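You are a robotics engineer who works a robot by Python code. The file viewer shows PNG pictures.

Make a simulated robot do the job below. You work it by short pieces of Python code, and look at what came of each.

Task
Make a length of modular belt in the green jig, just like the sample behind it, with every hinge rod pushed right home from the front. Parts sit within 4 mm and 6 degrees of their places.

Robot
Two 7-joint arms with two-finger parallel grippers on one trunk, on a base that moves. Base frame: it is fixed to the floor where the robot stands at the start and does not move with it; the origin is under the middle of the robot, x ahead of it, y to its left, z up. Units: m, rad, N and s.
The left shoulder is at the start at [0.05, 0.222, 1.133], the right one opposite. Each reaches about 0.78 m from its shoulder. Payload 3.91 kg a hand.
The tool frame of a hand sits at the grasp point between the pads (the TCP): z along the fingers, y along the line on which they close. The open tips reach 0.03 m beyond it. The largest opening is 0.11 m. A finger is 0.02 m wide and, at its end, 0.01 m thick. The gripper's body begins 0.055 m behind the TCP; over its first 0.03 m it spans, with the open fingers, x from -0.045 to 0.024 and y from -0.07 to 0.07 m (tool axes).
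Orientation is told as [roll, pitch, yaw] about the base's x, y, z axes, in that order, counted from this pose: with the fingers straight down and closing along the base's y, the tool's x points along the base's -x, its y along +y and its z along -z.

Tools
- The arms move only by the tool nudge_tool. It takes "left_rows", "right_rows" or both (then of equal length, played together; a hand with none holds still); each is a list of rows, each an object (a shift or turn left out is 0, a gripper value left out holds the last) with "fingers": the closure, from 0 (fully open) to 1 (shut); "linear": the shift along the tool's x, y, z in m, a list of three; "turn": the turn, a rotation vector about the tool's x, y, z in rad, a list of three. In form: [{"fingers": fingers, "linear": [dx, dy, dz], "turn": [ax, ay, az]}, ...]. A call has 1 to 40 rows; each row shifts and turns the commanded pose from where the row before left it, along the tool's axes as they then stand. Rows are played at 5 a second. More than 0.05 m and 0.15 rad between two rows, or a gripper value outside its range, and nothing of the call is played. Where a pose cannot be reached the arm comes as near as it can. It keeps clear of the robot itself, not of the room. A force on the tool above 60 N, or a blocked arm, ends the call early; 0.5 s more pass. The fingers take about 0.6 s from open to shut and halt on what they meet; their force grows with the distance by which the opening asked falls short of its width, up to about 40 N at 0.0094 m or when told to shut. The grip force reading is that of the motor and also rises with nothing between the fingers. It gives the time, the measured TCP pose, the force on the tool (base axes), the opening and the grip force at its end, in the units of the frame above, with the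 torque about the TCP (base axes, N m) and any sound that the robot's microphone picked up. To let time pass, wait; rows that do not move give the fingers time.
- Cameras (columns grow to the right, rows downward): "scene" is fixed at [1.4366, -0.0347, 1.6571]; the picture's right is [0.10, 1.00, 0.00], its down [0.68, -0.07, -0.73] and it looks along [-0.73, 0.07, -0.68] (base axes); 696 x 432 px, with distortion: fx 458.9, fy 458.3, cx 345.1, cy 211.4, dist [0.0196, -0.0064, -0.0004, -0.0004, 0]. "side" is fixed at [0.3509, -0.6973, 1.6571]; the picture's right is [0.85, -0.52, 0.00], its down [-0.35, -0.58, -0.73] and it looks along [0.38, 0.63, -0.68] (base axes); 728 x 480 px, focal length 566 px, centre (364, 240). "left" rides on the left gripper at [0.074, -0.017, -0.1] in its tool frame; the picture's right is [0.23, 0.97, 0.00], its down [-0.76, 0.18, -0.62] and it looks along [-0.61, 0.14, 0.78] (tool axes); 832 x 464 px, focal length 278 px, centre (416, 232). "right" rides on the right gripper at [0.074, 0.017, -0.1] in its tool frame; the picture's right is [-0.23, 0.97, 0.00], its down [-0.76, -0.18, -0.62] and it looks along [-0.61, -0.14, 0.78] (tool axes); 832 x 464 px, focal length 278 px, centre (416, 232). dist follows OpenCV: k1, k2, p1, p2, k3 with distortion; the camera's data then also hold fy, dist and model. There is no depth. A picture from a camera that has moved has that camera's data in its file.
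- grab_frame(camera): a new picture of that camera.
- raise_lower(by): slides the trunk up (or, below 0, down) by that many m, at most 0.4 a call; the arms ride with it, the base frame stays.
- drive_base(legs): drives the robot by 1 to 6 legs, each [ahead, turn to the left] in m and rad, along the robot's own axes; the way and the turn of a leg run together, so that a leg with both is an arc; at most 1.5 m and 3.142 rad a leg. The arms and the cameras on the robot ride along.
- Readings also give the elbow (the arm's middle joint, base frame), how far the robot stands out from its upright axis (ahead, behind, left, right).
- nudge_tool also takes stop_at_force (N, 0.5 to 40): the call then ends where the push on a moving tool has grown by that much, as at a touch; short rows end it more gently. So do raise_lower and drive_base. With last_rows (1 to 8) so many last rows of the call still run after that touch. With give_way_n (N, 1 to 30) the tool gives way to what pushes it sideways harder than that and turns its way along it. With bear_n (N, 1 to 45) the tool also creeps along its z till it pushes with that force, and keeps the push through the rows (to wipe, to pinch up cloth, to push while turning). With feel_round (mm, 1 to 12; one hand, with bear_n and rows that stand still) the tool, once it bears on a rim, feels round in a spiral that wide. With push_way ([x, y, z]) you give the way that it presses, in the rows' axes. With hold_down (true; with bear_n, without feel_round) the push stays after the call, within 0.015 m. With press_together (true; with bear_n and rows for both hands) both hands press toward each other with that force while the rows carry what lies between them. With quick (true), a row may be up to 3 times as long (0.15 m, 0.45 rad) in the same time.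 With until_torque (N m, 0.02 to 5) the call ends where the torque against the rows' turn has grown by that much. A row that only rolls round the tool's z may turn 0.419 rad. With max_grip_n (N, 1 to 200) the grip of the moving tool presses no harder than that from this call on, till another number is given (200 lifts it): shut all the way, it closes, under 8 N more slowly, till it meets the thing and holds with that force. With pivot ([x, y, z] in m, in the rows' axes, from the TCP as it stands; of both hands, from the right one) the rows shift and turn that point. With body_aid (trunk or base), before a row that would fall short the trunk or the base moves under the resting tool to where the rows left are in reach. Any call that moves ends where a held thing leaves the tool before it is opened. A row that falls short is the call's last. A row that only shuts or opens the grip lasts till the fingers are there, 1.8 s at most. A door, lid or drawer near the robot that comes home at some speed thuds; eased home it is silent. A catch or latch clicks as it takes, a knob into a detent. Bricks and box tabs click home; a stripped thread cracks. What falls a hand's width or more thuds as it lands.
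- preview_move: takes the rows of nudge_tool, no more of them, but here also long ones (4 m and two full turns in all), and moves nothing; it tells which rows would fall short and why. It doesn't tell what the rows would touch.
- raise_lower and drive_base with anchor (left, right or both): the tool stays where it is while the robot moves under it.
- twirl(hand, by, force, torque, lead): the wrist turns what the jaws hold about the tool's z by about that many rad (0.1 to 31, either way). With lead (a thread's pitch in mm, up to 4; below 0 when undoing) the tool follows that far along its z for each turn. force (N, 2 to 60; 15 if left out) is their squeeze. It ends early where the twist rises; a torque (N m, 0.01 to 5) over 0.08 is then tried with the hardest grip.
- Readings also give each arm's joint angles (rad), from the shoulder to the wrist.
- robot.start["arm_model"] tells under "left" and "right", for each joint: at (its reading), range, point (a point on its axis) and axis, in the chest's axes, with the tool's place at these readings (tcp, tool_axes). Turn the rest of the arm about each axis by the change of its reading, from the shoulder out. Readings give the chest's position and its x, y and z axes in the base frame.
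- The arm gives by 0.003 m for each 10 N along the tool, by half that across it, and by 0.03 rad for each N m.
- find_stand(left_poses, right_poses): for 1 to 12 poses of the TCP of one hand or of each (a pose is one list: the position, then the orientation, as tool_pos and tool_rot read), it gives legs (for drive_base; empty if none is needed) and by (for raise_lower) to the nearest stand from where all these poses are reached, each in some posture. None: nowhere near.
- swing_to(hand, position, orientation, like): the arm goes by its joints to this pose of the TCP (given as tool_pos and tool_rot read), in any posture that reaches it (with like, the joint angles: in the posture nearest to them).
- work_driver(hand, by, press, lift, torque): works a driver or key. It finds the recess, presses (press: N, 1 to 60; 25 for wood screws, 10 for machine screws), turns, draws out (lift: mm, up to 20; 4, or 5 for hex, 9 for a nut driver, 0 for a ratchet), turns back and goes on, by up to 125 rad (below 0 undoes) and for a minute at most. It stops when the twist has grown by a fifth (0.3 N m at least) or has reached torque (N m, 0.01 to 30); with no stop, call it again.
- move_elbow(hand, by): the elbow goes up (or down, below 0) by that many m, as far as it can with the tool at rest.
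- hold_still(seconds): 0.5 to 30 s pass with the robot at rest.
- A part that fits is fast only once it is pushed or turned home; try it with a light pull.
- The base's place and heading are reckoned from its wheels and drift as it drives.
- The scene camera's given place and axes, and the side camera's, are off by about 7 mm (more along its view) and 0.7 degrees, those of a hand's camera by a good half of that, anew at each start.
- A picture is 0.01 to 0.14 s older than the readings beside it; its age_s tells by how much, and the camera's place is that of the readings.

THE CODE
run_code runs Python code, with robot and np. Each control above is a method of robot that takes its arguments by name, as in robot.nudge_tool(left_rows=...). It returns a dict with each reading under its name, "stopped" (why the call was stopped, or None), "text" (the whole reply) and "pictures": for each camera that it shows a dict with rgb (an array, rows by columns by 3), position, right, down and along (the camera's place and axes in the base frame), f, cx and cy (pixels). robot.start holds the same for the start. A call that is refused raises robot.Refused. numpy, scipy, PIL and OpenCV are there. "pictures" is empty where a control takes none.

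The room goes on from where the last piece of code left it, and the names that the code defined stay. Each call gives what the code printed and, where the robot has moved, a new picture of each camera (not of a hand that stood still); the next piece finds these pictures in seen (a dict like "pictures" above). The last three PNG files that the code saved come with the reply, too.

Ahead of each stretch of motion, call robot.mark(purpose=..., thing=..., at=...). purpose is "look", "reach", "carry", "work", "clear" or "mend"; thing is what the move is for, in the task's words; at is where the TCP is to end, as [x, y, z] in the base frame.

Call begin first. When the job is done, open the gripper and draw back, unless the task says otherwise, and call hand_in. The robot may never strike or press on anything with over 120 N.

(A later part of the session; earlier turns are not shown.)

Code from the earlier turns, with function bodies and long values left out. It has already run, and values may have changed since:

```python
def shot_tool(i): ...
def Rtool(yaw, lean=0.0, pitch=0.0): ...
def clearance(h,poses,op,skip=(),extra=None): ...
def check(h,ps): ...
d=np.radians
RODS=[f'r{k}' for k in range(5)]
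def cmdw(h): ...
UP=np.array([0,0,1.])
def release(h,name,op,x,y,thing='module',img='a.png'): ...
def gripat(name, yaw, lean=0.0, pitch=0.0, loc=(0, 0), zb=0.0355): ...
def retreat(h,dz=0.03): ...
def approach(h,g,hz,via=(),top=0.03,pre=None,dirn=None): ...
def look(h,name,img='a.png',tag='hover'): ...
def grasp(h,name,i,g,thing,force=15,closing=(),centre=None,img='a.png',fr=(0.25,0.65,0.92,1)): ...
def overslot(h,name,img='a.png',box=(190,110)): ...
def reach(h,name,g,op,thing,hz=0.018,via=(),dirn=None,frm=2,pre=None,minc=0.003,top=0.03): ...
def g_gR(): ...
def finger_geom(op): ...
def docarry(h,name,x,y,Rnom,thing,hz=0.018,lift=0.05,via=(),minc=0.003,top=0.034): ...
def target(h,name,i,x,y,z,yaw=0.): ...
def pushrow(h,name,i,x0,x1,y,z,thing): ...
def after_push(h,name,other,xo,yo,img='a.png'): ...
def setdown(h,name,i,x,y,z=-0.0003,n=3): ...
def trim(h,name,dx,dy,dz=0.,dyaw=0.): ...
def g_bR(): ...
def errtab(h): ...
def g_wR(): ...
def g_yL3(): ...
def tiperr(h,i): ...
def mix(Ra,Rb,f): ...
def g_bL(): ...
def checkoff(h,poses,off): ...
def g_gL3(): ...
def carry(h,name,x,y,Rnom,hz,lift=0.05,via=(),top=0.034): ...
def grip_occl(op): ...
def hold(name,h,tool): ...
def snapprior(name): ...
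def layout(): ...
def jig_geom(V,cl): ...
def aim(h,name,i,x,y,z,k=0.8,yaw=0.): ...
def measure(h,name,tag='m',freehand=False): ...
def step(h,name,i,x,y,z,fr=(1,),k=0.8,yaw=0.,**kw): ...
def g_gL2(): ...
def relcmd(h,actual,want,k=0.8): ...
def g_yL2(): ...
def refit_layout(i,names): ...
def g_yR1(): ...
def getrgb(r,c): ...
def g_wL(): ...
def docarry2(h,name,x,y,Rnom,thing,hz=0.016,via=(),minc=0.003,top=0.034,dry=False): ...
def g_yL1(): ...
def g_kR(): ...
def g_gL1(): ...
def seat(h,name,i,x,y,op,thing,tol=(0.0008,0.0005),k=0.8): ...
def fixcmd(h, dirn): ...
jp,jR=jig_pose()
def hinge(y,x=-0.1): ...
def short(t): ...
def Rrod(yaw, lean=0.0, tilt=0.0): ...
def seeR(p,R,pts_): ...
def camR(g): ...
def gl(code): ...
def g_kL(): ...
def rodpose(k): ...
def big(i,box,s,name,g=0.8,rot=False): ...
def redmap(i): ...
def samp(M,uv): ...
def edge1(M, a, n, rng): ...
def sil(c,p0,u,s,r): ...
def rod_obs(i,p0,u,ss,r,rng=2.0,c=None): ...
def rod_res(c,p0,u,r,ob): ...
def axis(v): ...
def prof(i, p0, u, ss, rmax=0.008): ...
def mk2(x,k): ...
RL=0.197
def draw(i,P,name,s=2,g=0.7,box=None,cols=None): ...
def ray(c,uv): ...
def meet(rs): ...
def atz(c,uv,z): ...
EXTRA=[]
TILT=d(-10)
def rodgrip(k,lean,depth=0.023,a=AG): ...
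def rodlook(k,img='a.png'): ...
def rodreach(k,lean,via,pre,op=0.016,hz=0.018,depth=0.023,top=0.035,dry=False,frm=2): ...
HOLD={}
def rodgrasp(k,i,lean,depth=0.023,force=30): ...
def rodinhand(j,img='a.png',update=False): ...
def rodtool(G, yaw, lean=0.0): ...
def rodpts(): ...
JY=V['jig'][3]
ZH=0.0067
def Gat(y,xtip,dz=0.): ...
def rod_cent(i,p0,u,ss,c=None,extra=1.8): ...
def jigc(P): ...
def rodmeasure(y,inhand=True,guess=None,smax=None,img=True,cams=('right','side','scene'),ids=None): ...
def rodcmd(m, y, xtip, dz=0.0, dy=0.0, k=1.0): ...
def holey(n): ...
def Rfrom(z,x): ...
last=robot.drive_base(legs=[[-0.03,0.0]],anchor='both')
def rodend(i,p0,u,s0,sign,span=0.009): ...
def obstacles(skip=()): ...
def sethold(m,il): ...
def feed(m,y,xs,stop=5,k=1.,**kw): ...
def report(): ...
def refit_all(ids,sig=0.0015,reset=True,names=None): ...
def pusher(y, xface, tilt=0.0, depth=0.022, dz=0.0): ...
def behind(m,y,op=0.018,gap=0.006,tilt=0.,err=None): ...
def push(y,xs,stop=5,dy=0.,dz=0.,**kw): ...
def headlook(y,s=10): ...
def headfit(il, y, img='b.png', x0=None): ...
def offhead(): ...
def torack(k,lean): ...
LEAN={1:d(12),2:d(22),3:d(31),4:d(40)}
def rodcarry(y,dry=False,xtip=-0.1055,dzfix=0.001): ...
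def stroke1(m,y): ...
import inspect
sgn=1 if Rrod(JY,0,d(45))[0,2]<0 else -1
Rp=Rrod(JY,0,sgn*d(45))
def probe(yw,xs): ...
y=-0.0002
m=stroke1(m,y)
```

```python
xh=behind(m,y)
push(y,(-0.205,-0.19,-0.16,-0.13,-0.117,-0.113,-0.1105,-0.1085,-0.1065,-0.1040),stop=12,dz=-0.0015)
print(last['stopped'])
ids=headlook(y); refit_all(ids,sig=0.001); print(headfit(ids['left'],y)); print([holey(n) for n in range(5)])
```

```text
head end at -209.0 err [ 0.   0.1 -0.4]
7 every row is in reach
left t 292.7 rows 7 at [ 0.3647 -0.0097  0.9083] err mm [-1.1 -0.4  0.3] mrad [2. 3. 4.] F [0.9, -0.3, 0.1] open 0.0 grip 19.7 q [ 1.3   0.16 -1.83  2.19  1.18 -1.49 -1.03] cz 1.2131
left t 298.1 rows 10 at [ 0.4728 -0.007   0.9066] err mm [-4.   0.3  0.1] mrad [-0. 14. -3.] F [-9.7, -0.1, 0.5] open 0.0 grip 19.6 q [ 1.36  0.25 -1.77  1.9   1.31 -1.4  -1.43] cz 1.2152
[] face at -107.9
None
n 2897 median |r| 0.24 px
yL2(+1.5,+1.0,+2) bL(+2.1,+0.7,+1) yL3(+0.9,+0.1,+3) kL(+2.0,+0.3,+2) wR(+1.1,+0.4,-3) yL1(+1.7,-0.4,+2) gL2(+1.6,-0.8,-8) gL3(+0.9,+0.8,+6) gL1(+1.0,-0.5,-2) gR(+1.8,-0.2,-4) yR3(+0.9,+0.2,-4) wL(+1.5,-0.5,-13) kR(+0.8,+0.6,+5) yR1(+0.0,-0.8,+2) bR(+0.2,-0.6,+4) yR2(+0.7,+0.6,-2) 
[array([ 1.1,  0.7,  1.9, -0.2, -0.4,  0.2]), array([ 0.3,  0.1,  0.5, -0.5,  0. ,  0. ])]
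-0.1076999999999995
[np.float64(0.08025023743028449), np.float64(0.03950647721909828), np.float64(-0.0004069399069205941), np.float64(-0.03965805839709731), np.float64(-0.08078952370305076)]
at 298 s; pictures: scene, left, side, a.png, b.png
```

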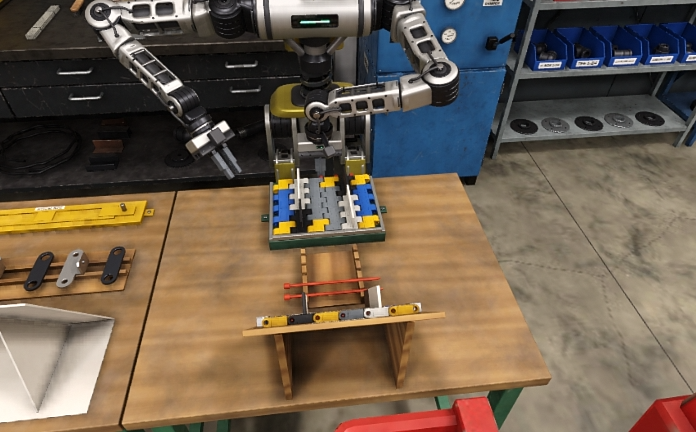

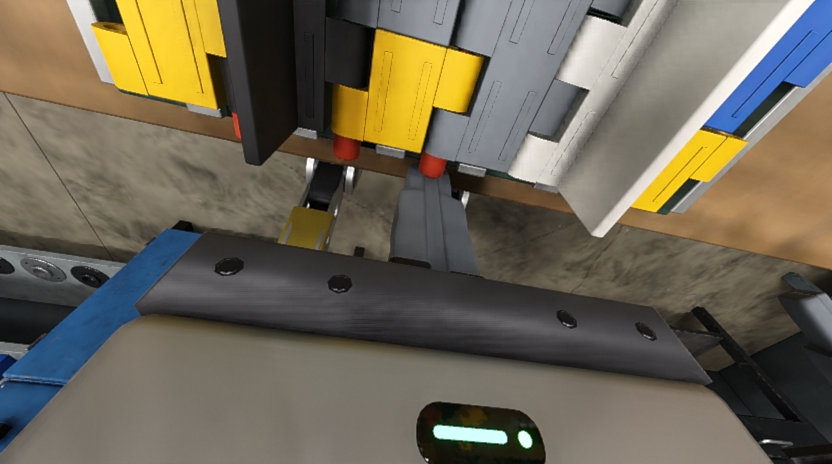

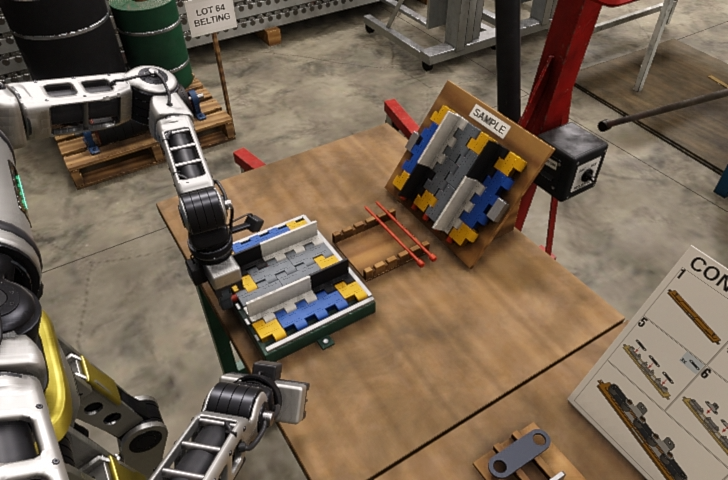

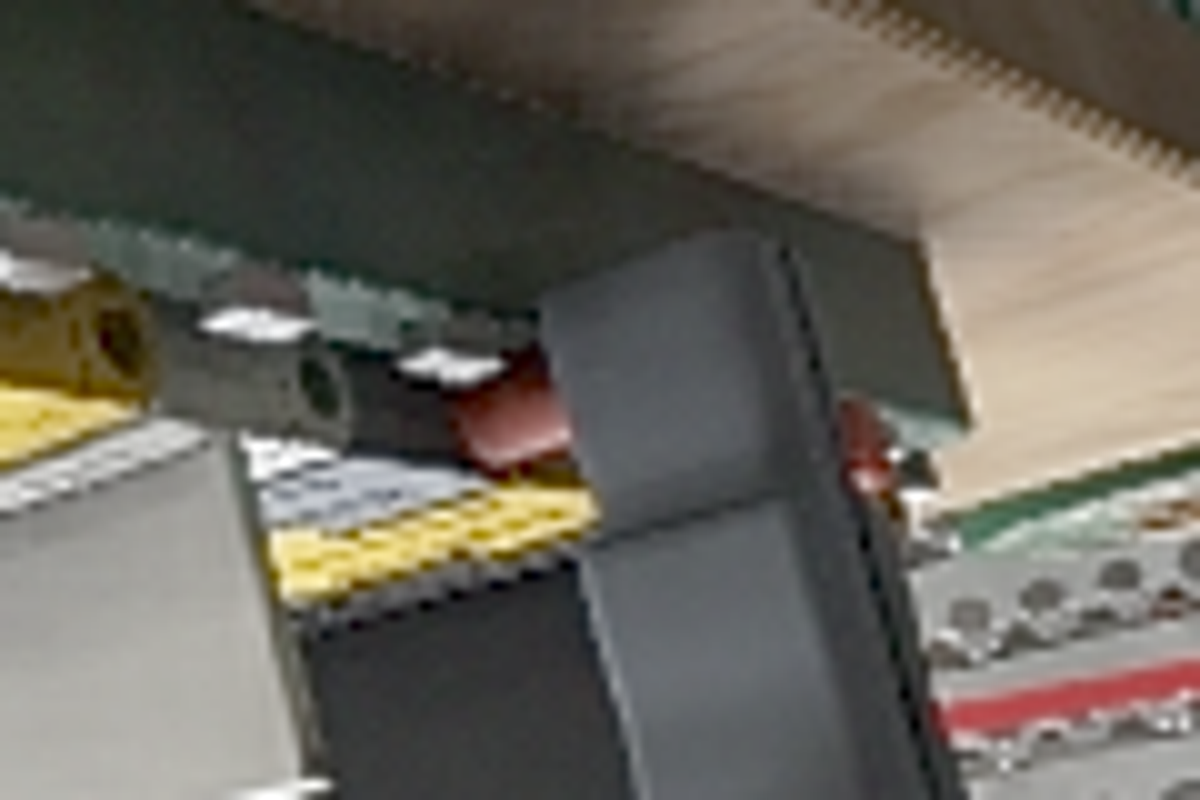

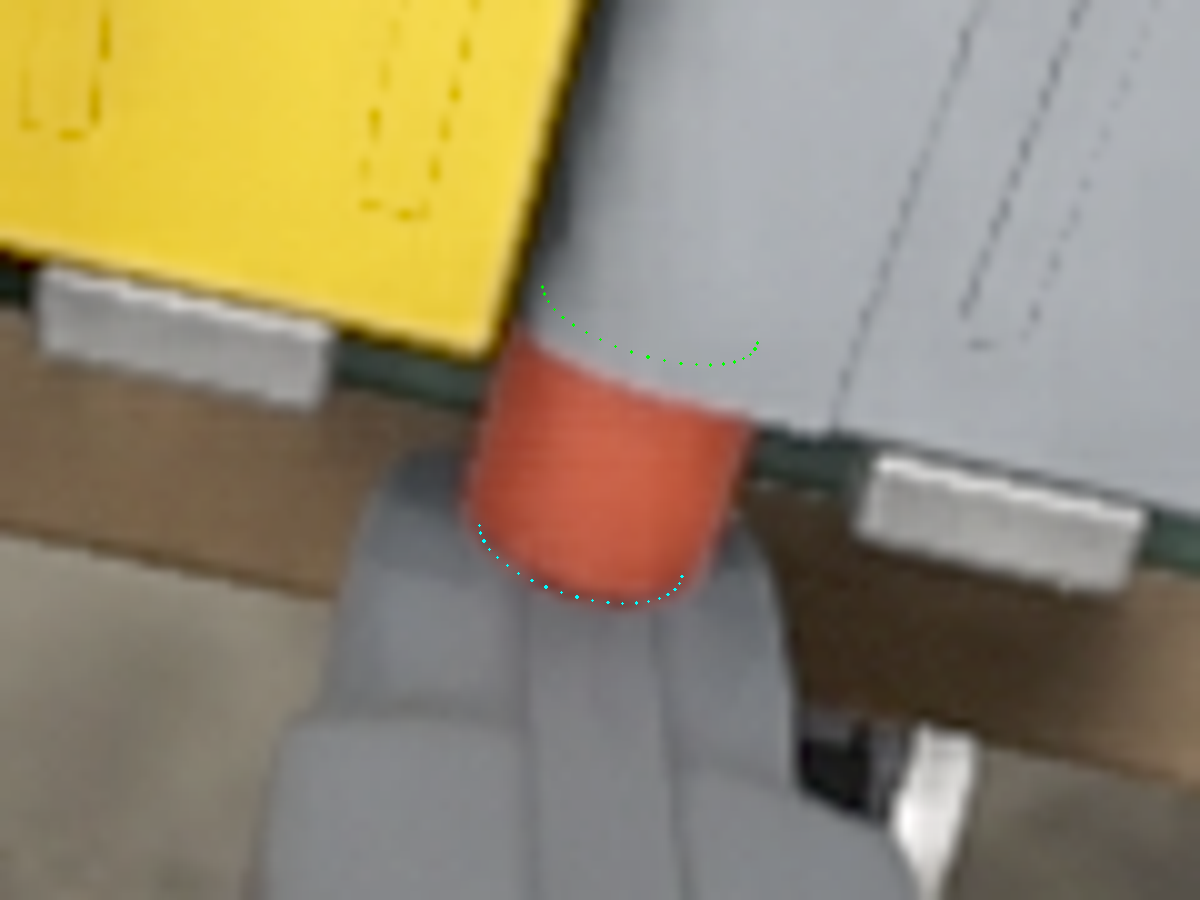

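```python
EXTRA.append(('head2',jp,jR,(-0.110,y-0.005,0.0017),(-0.097,y+0.005,0.0117)))
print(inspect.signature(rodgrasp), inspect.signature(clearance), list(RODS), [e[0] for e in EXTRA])
for kk in (3,4):
    for lean in (LEAN[kk],LEAN[kk]-d(3)):
        for depth in (0.023,0.024,0.025):
            for op in (0.014,0.016):
                g=rodgrip(kk,lean,depth)
                print(kk,round(np.degrees(lean)),depth,op,clearance('left',[g],op,skip=[f'r{kk}']+(['r3'] if kk==4 else [])))
k=3
ps=rodreach(k,LEAN[k],torack(k,LEAN[k]),offhead(),op=0.015,frm=3,depth=0.024,dry=True)
```

```text
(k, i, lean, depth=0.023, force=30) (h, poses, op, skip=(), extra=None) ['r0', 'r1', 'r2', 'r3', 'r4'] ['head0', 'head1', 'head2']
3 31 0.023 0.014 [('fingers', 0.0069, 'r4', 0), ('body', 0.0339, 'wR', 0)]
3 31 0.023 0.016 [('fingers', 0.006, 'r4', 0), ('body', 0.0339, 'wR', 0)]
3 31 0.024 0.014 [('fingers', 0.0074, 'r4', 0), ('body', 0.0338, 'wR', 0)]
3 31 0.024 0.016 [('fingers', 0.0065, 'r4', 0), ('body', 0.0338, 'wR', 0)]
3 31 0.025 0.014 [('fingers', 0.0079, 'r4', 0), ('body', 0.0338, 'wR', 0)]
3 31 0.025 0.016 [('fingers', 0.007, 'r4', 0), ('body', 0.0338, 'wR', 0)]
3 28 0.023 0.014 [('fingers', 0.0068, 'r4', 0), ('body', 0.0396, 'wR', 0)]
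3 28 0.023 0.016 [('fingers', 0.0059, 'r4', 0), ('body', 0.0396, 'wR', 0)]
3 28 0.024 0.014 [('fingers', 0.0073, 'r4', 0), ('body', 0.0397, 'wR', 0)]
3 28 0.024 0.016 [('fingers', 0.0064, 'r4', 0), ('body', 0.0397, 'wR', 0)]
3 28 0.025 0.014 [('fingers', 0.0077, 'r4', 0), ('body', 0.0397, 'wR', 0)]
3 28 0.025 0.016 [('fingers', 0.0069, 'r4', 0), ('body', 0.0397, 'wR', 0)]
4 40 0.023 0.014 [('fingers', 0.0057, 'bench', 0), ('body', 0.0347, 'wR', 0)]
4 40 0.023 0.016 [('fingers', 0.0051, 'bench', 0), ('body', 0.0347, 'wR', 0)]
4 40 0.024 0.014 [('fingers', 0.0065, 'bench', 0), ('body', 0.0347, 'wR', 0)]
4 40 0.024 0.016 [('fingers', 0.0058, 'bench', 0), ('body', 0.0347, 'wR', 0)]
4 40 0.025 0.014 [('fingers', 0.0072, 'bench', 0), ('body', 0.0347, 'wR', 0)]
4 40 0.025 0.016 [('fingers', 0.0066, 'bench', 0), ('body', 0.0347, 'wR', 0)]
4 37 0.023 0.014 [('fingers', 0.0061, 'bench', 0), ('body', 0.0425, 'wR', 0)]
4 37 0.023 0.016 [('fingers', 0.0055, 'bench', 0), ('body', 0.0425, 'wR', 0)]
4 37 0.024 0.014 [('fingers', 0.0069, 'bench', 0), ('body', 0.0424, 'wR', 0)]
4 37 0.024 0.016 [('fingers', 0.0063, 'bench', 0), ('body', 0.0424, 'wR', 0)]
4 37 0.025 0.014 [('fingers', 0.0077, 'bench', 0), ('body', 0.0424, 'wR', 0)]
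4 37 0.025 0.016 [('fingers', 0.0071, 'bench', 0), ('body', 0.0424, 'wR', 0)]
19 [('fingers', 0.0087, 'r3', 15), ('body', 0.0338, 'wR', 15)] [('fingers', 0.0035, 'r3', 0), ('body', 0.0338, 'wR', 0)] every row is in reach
at 298 s; pictures: scene, side
```

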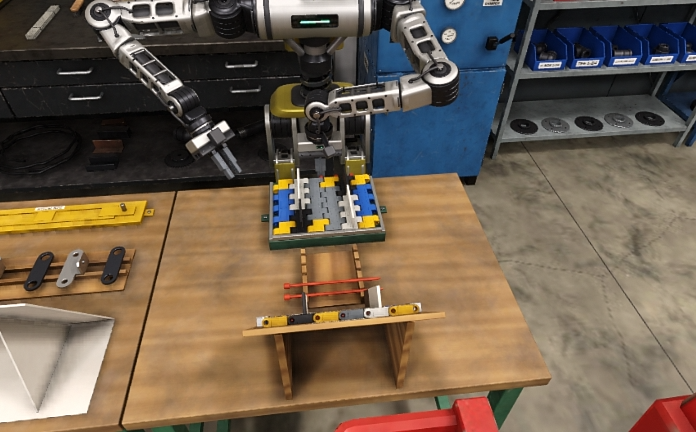

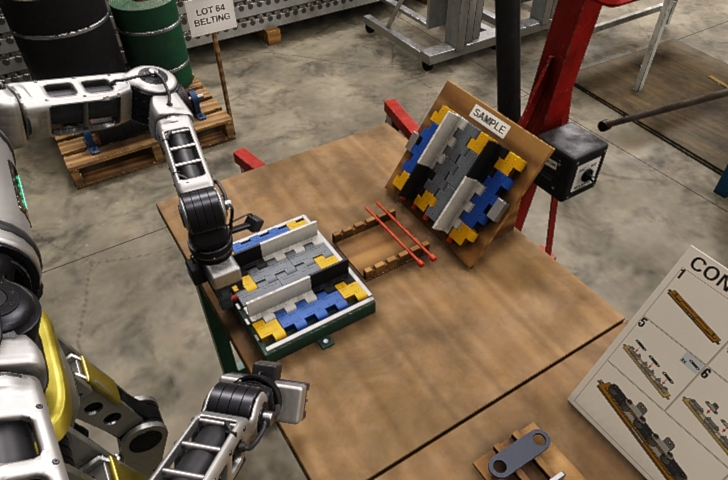

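```python
k=3; i,new=rodreach(k,LEAN[k],torack(k,LEAN[k]),offhead(),op=0.015,frm=3,depth=0.024)
print(i,new)
```

```text
19 [('fingers', 0.0087, 'r3', 15), ('body', 0.0338, 'wR', 15)] [('fingers', 0.0035, 'r3', 0), ('body', 0.0338, 'wR', 0)] every row is in reach
left t 302.6 rows 19 at [ 0.8086 -0.0114  0.9067] err mm [ 1.9 -1.1 -1.2] mrad [-0.  7.  0.] F [-0.5, 0.4, -0.1] open 0.0152 grip 0.1 q [ 1.27 -0.02 -1.52  0.7   1.04 -0.88 -0.74] cz 1.2148
shot 201 corr [ 0.  -0.1 -0.1 -0.3  0.3 -0.1] n 15
 rod 3 n 32 dx mm 0.48 dyaw -0.5
 rod 4 n 28 dx mm 0.54 dyaw -0.2
201 [ 0.83   -0.0942  0.8724  1.5898  0.    ]
at 303 s; pictures: scene, left, side, a.png
```

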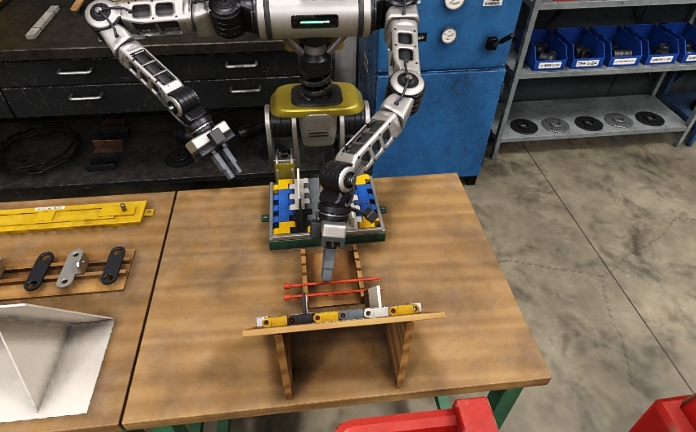

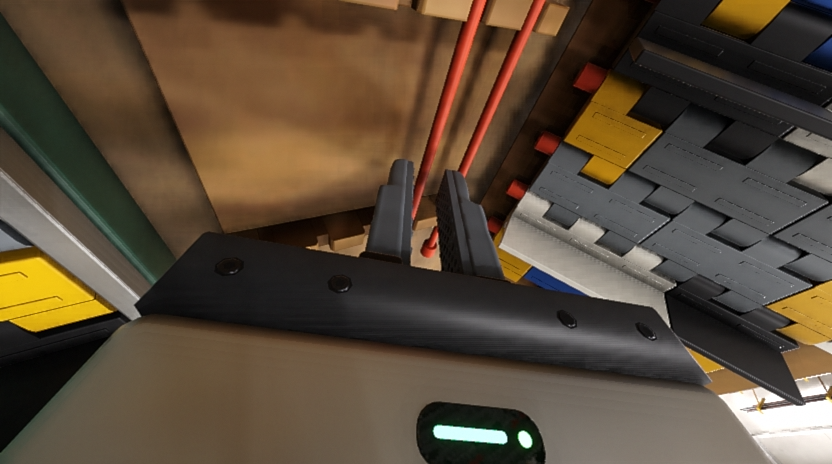

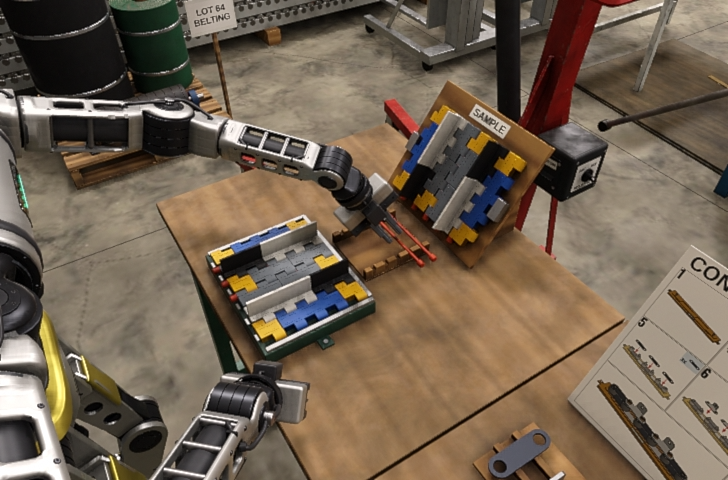

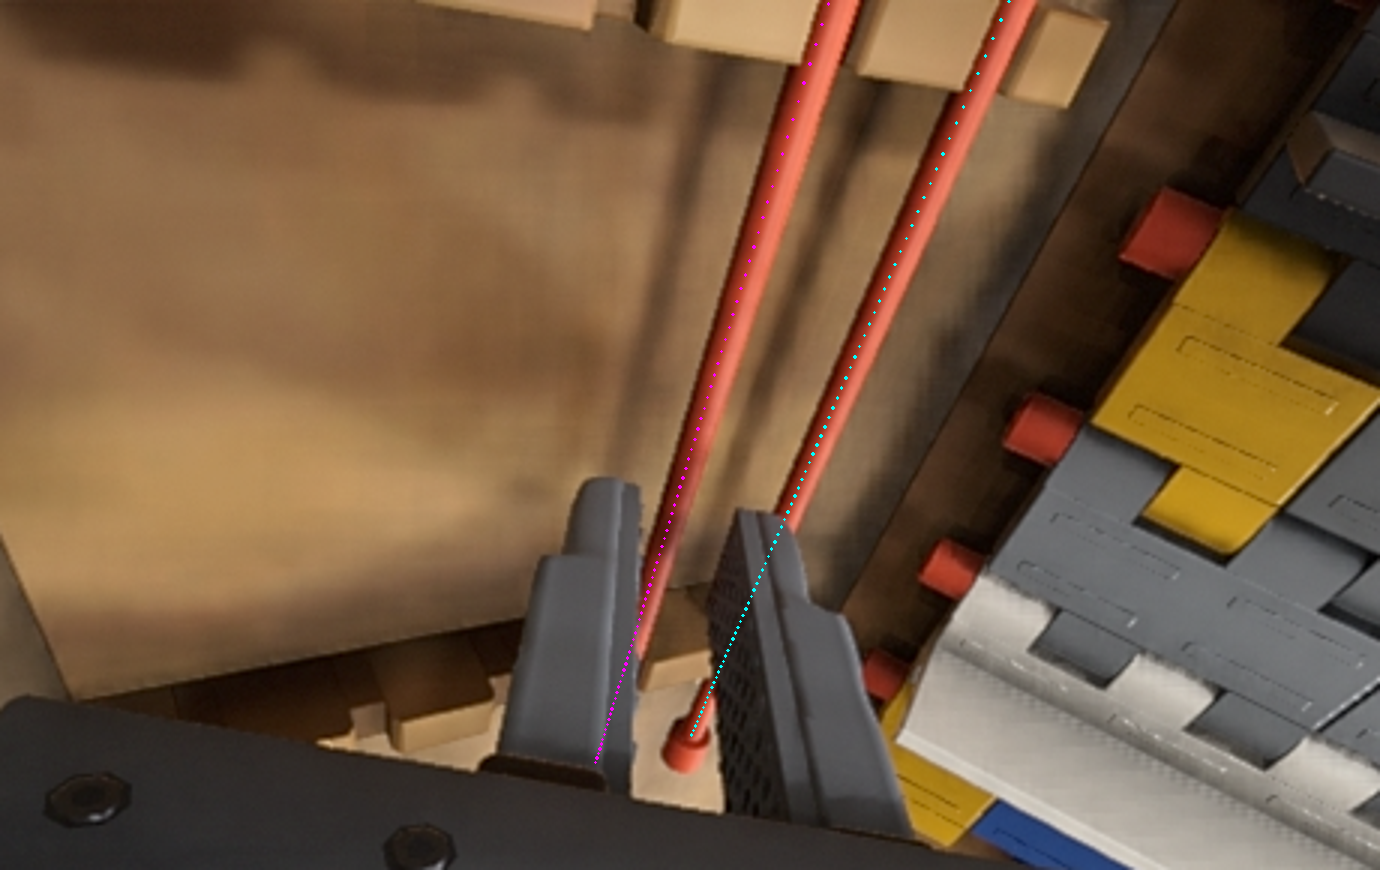

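```python
j=rodgrasp(k,i,LEAN[k],depth=0.024); print(j,HOLD)
y=-0.0401
ps=rodcarry(y,dry=True)
```

```text
go 17.2 side [-0.4 -0.3 -0.2]
left t 304.4 rows 5 at [ 0.8161 -0.0144  0.892 ] err mm [ 1.  -1.  -1.1] mrad [0. 2. 2.] F [0.4, -0.4, 1.0] open 0.0041 grip 40.1 q [ 1.24 -0.1  -1.5   0.53  1.07 -0.82 -0.82] cz 1.2148
actual-want (tool axes) [-0.4 -0.2  0.2] [-2.  0.  1.]
rod crosses the fingers at [ 0.    0.17 23.87] s 76.6 dir [ 0.9849 -0.0001 -0.1733]
rod not seen
202 {'p': array([-0.0754,  0.    ,  0.0371]), 'u': array([ 0.9849,  0.    , -0.1733]), 'k': 3, 's': np.float64(0.07656316227818859), 'e': array([ 0.    ,  0.0001, -0.0004])}
22 [('fingers', 0.0265, 'wL', 11), ('body', 0.0437, 'wL', 19), ('held', 0.0068, 'jig', 19)] every row is in reach
at 304 s; pictures: scene, left, side, a.png
```

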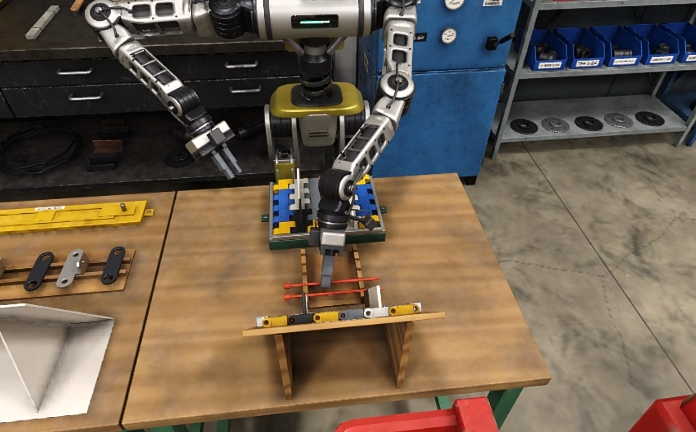

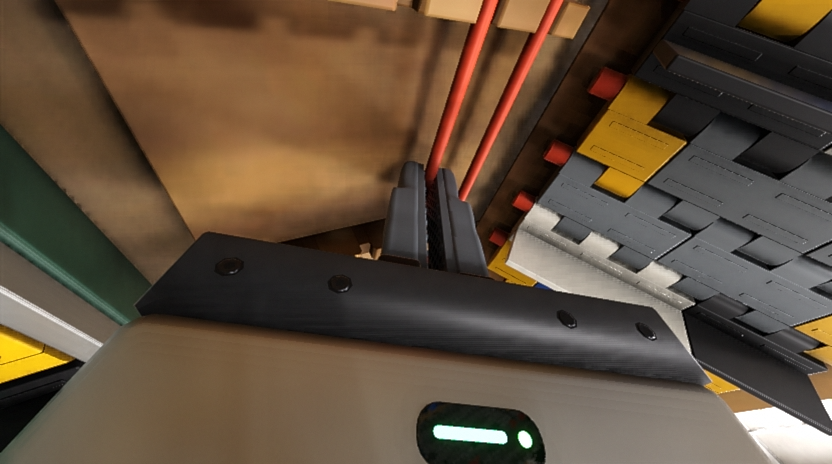

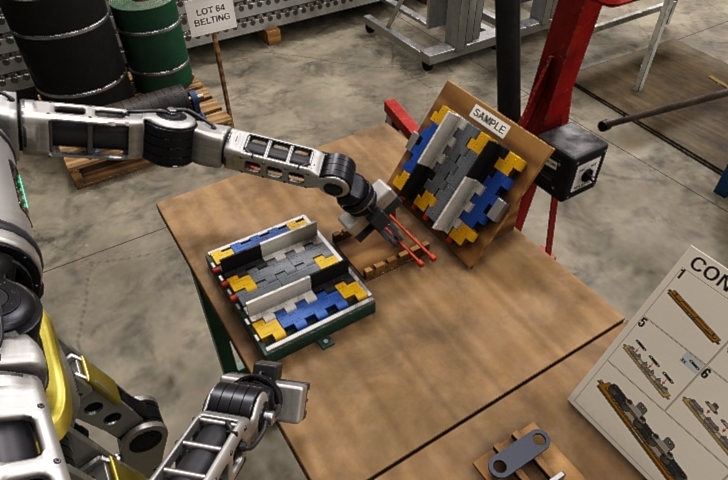

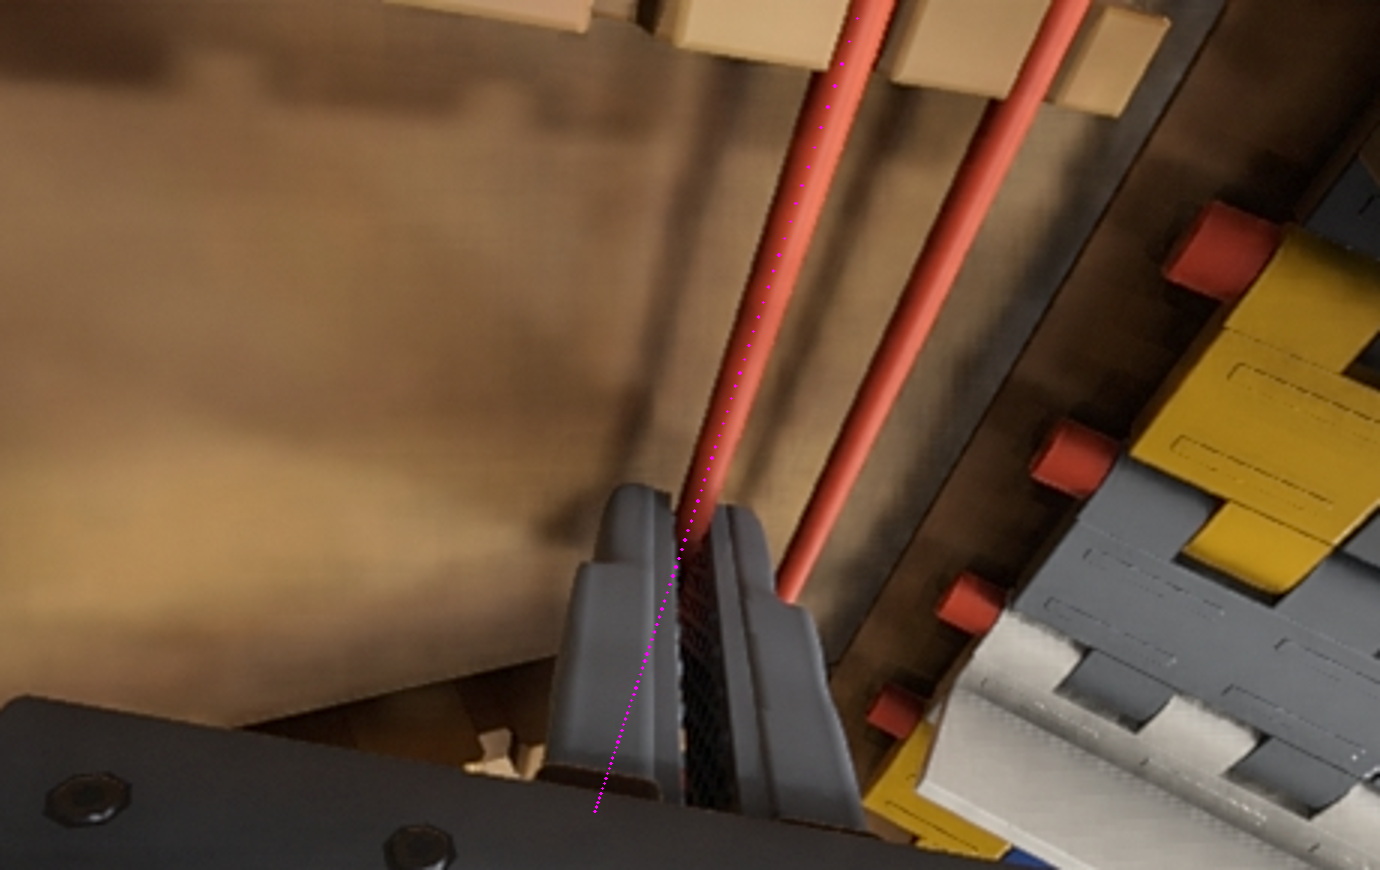

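```python
m=rodcarry(y)
```

```text
22 [('fingers', 0.0265, 'wL', 11), ('body', 0.0437, 'wL', 19), ('held', 0.0068, 'jig', 19)] every row is in reach
left t 309.2 rows 22 at [ 0.3674 -0.0491  0.9119] err mm [-2.2 -0.1  1.9] mrad [-2.  4.  1.] F [0.7, 0.0, -0.4] open 0.0041 grip 39.8 q [ 1.28  0.08 -1.76  1.99  1.38 -1.44 -1.19] cz 1.2135
left corr [0. 0. 0. 0. 0. 0.] n 0 | right corr [ 0.6 -0.  -0.1 -0.1 -0.2 -0.3] n 418 | 
by the left hand: tip [-107.14    1.07    2.12] dir [ 0.8 -3.6]
by all: tip [-107.14    0.74    1.57] dir [-0.1 -1.3] grip [-227.58    0.75    1.72] {'right': (38, 0.99, 0.01), 'side': (51, 0.42, -0.03), 'scene': (46, 0.12, 0.03)}
at 309 s; pictures: scene, left, side, a.png, b.png
```

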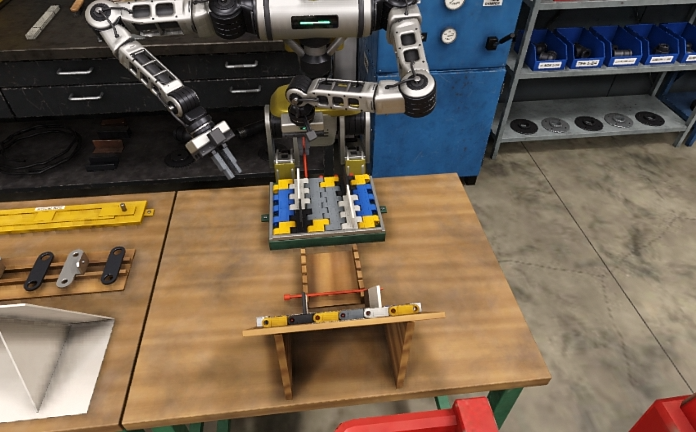

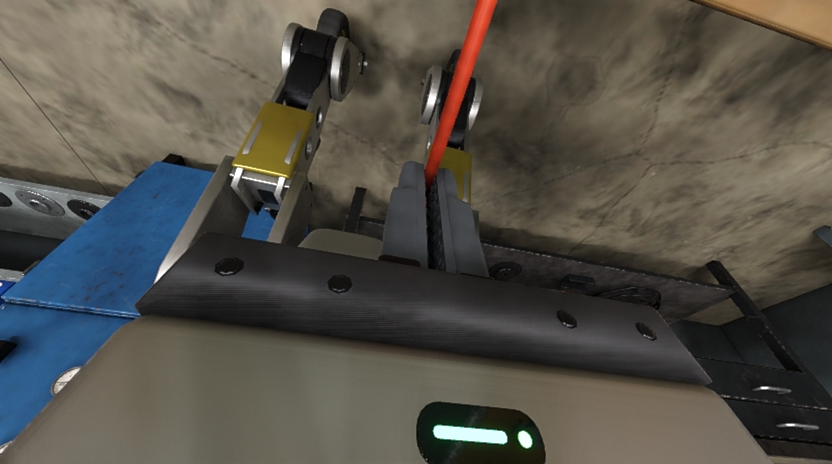

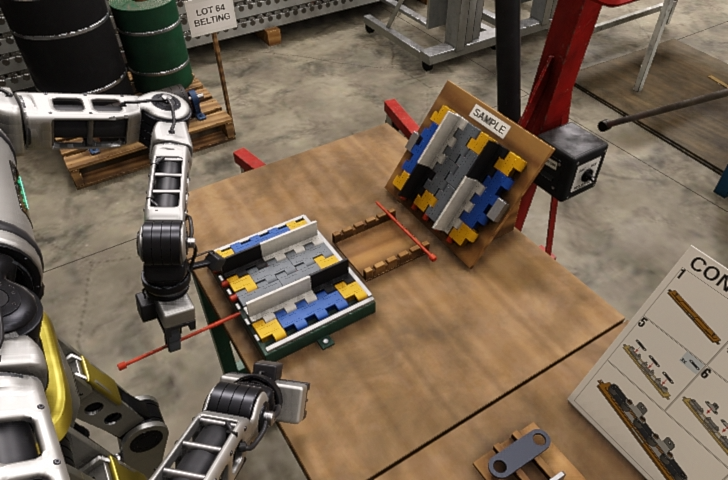

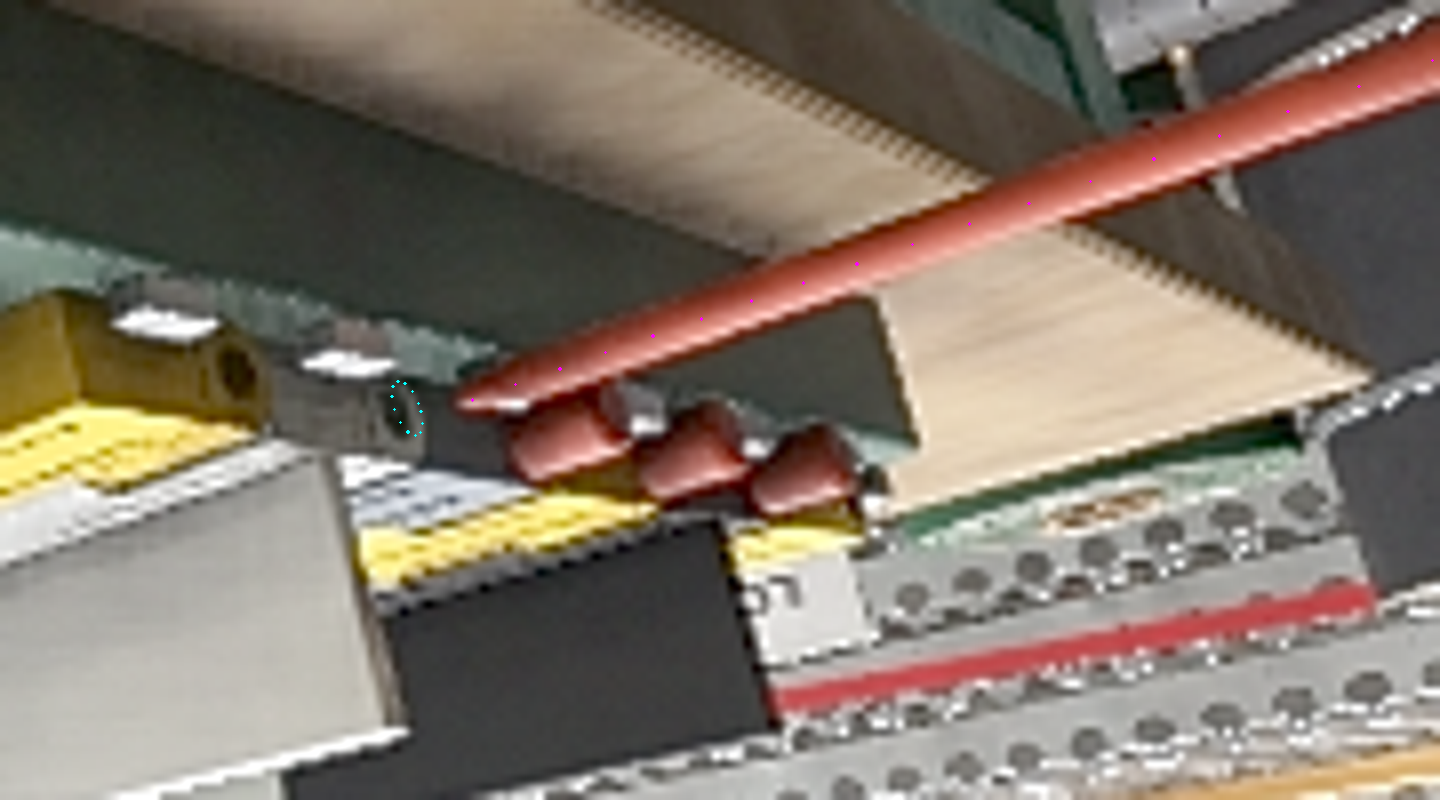

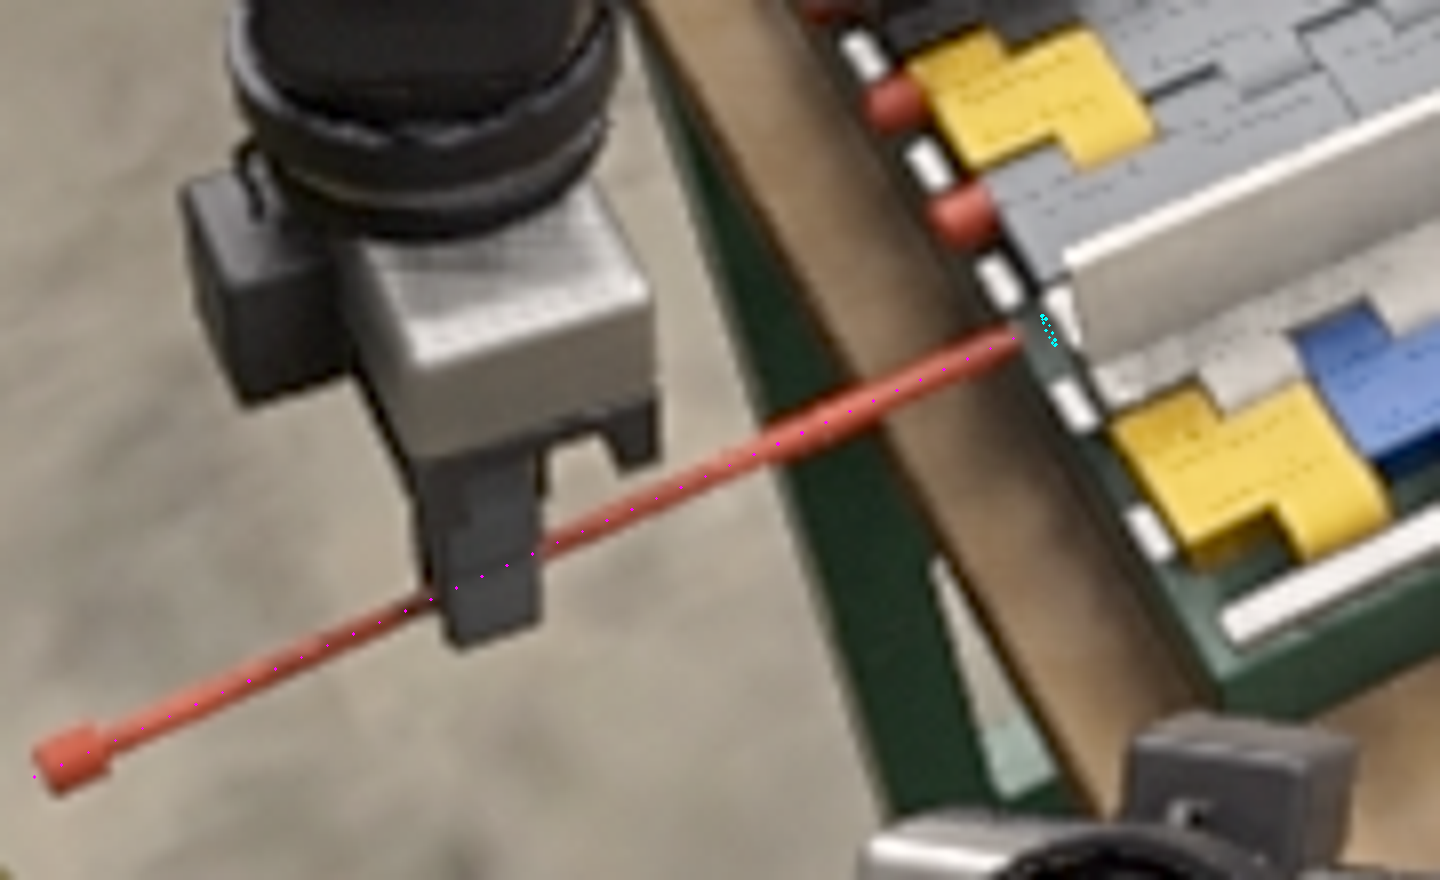

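```python
pc,Rc_=cmdw('left'); tp,tR=shot_tool(m['ids']['left'])
print('cmd tip',np.round((jigc(pc+Rc_@(HOLD['p']+HOLD['u']*RL))-[0,y,ZH])*1000,2),'act tip',np.round((jigc(tp+tR@(HOLD['p']+HOLD['u']*RL))-[0,y,ZH])*1000,2))
for kk in (1,0.5,0.3,0):
    p_,R_=rodcmd(m,y,-0.098,k=kk); print(kk,np.round((jigc(p_+R_@(HOLD['p']+HOLD['u']*RL))-[0,y,ZH])*1000,2),np.round((jR.T@R_@HOLD['u'])[1:]*1000,1))
```

```text
cmd tip [-105.5    0.     1. ] act tip [-107.14    1.07    2.12]
1 [-96.36  -0.74  -0.57] [0.1 1.3]
0.5 [-97.18  -0.37  -0.28] [0.1 0.6]
0.3 [-97.51  -0.22  -0.17] [0.  0.4]
0 [-98.   0.   0.] [0. 0.]
at 309 s; pictures: none, as the robot has not moved
```

```python
xt=-0.1200+(RL-HOLD['s'])
feed(m,y,(-0.1035,-0.098,-0.085,-0.06,-0.035,xt-0.012,xt-0.003,xt),k=0.6)
print(last['stopped'])
m=rodmeasure(y,smax=RL-0.11)
```

```text
left t 314.0 rows 8 at [ 0.4763 -0.0473  0.9102] err mm [-0.2  0.3  1.6] mrad [-0.  4.  1.] F [-0.2, 0.2, -0.9] open 0.0041 grip 39.4 q [ 1.31  0.12 -1.69  1.67  1.48 -1.45 -1.56] cz 1.2135
[] [0.0, -0.02, 0.0]
None
left corr [-3.3  0.5 -1.7 -0.3 -0.1 -0.5] n 689 | right corr [ 0.5  0.1 -0.3 -0.3  0.  -0.3] n 377 | 
by the left hand: tip [ 0.19 -0.25 -0.14] dir [-0.6 -2.8]
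by all: tip [ 0.19 -0.56 -0.16] dir [-0.1  1.5] grip [-120.24   -0.54   -0.34] {'right': (19, 0.97, 0.01), 'side': (18, 0.51, 0.02)}
at 314 s; pictures: scene, left, side, a.png, b.png
```

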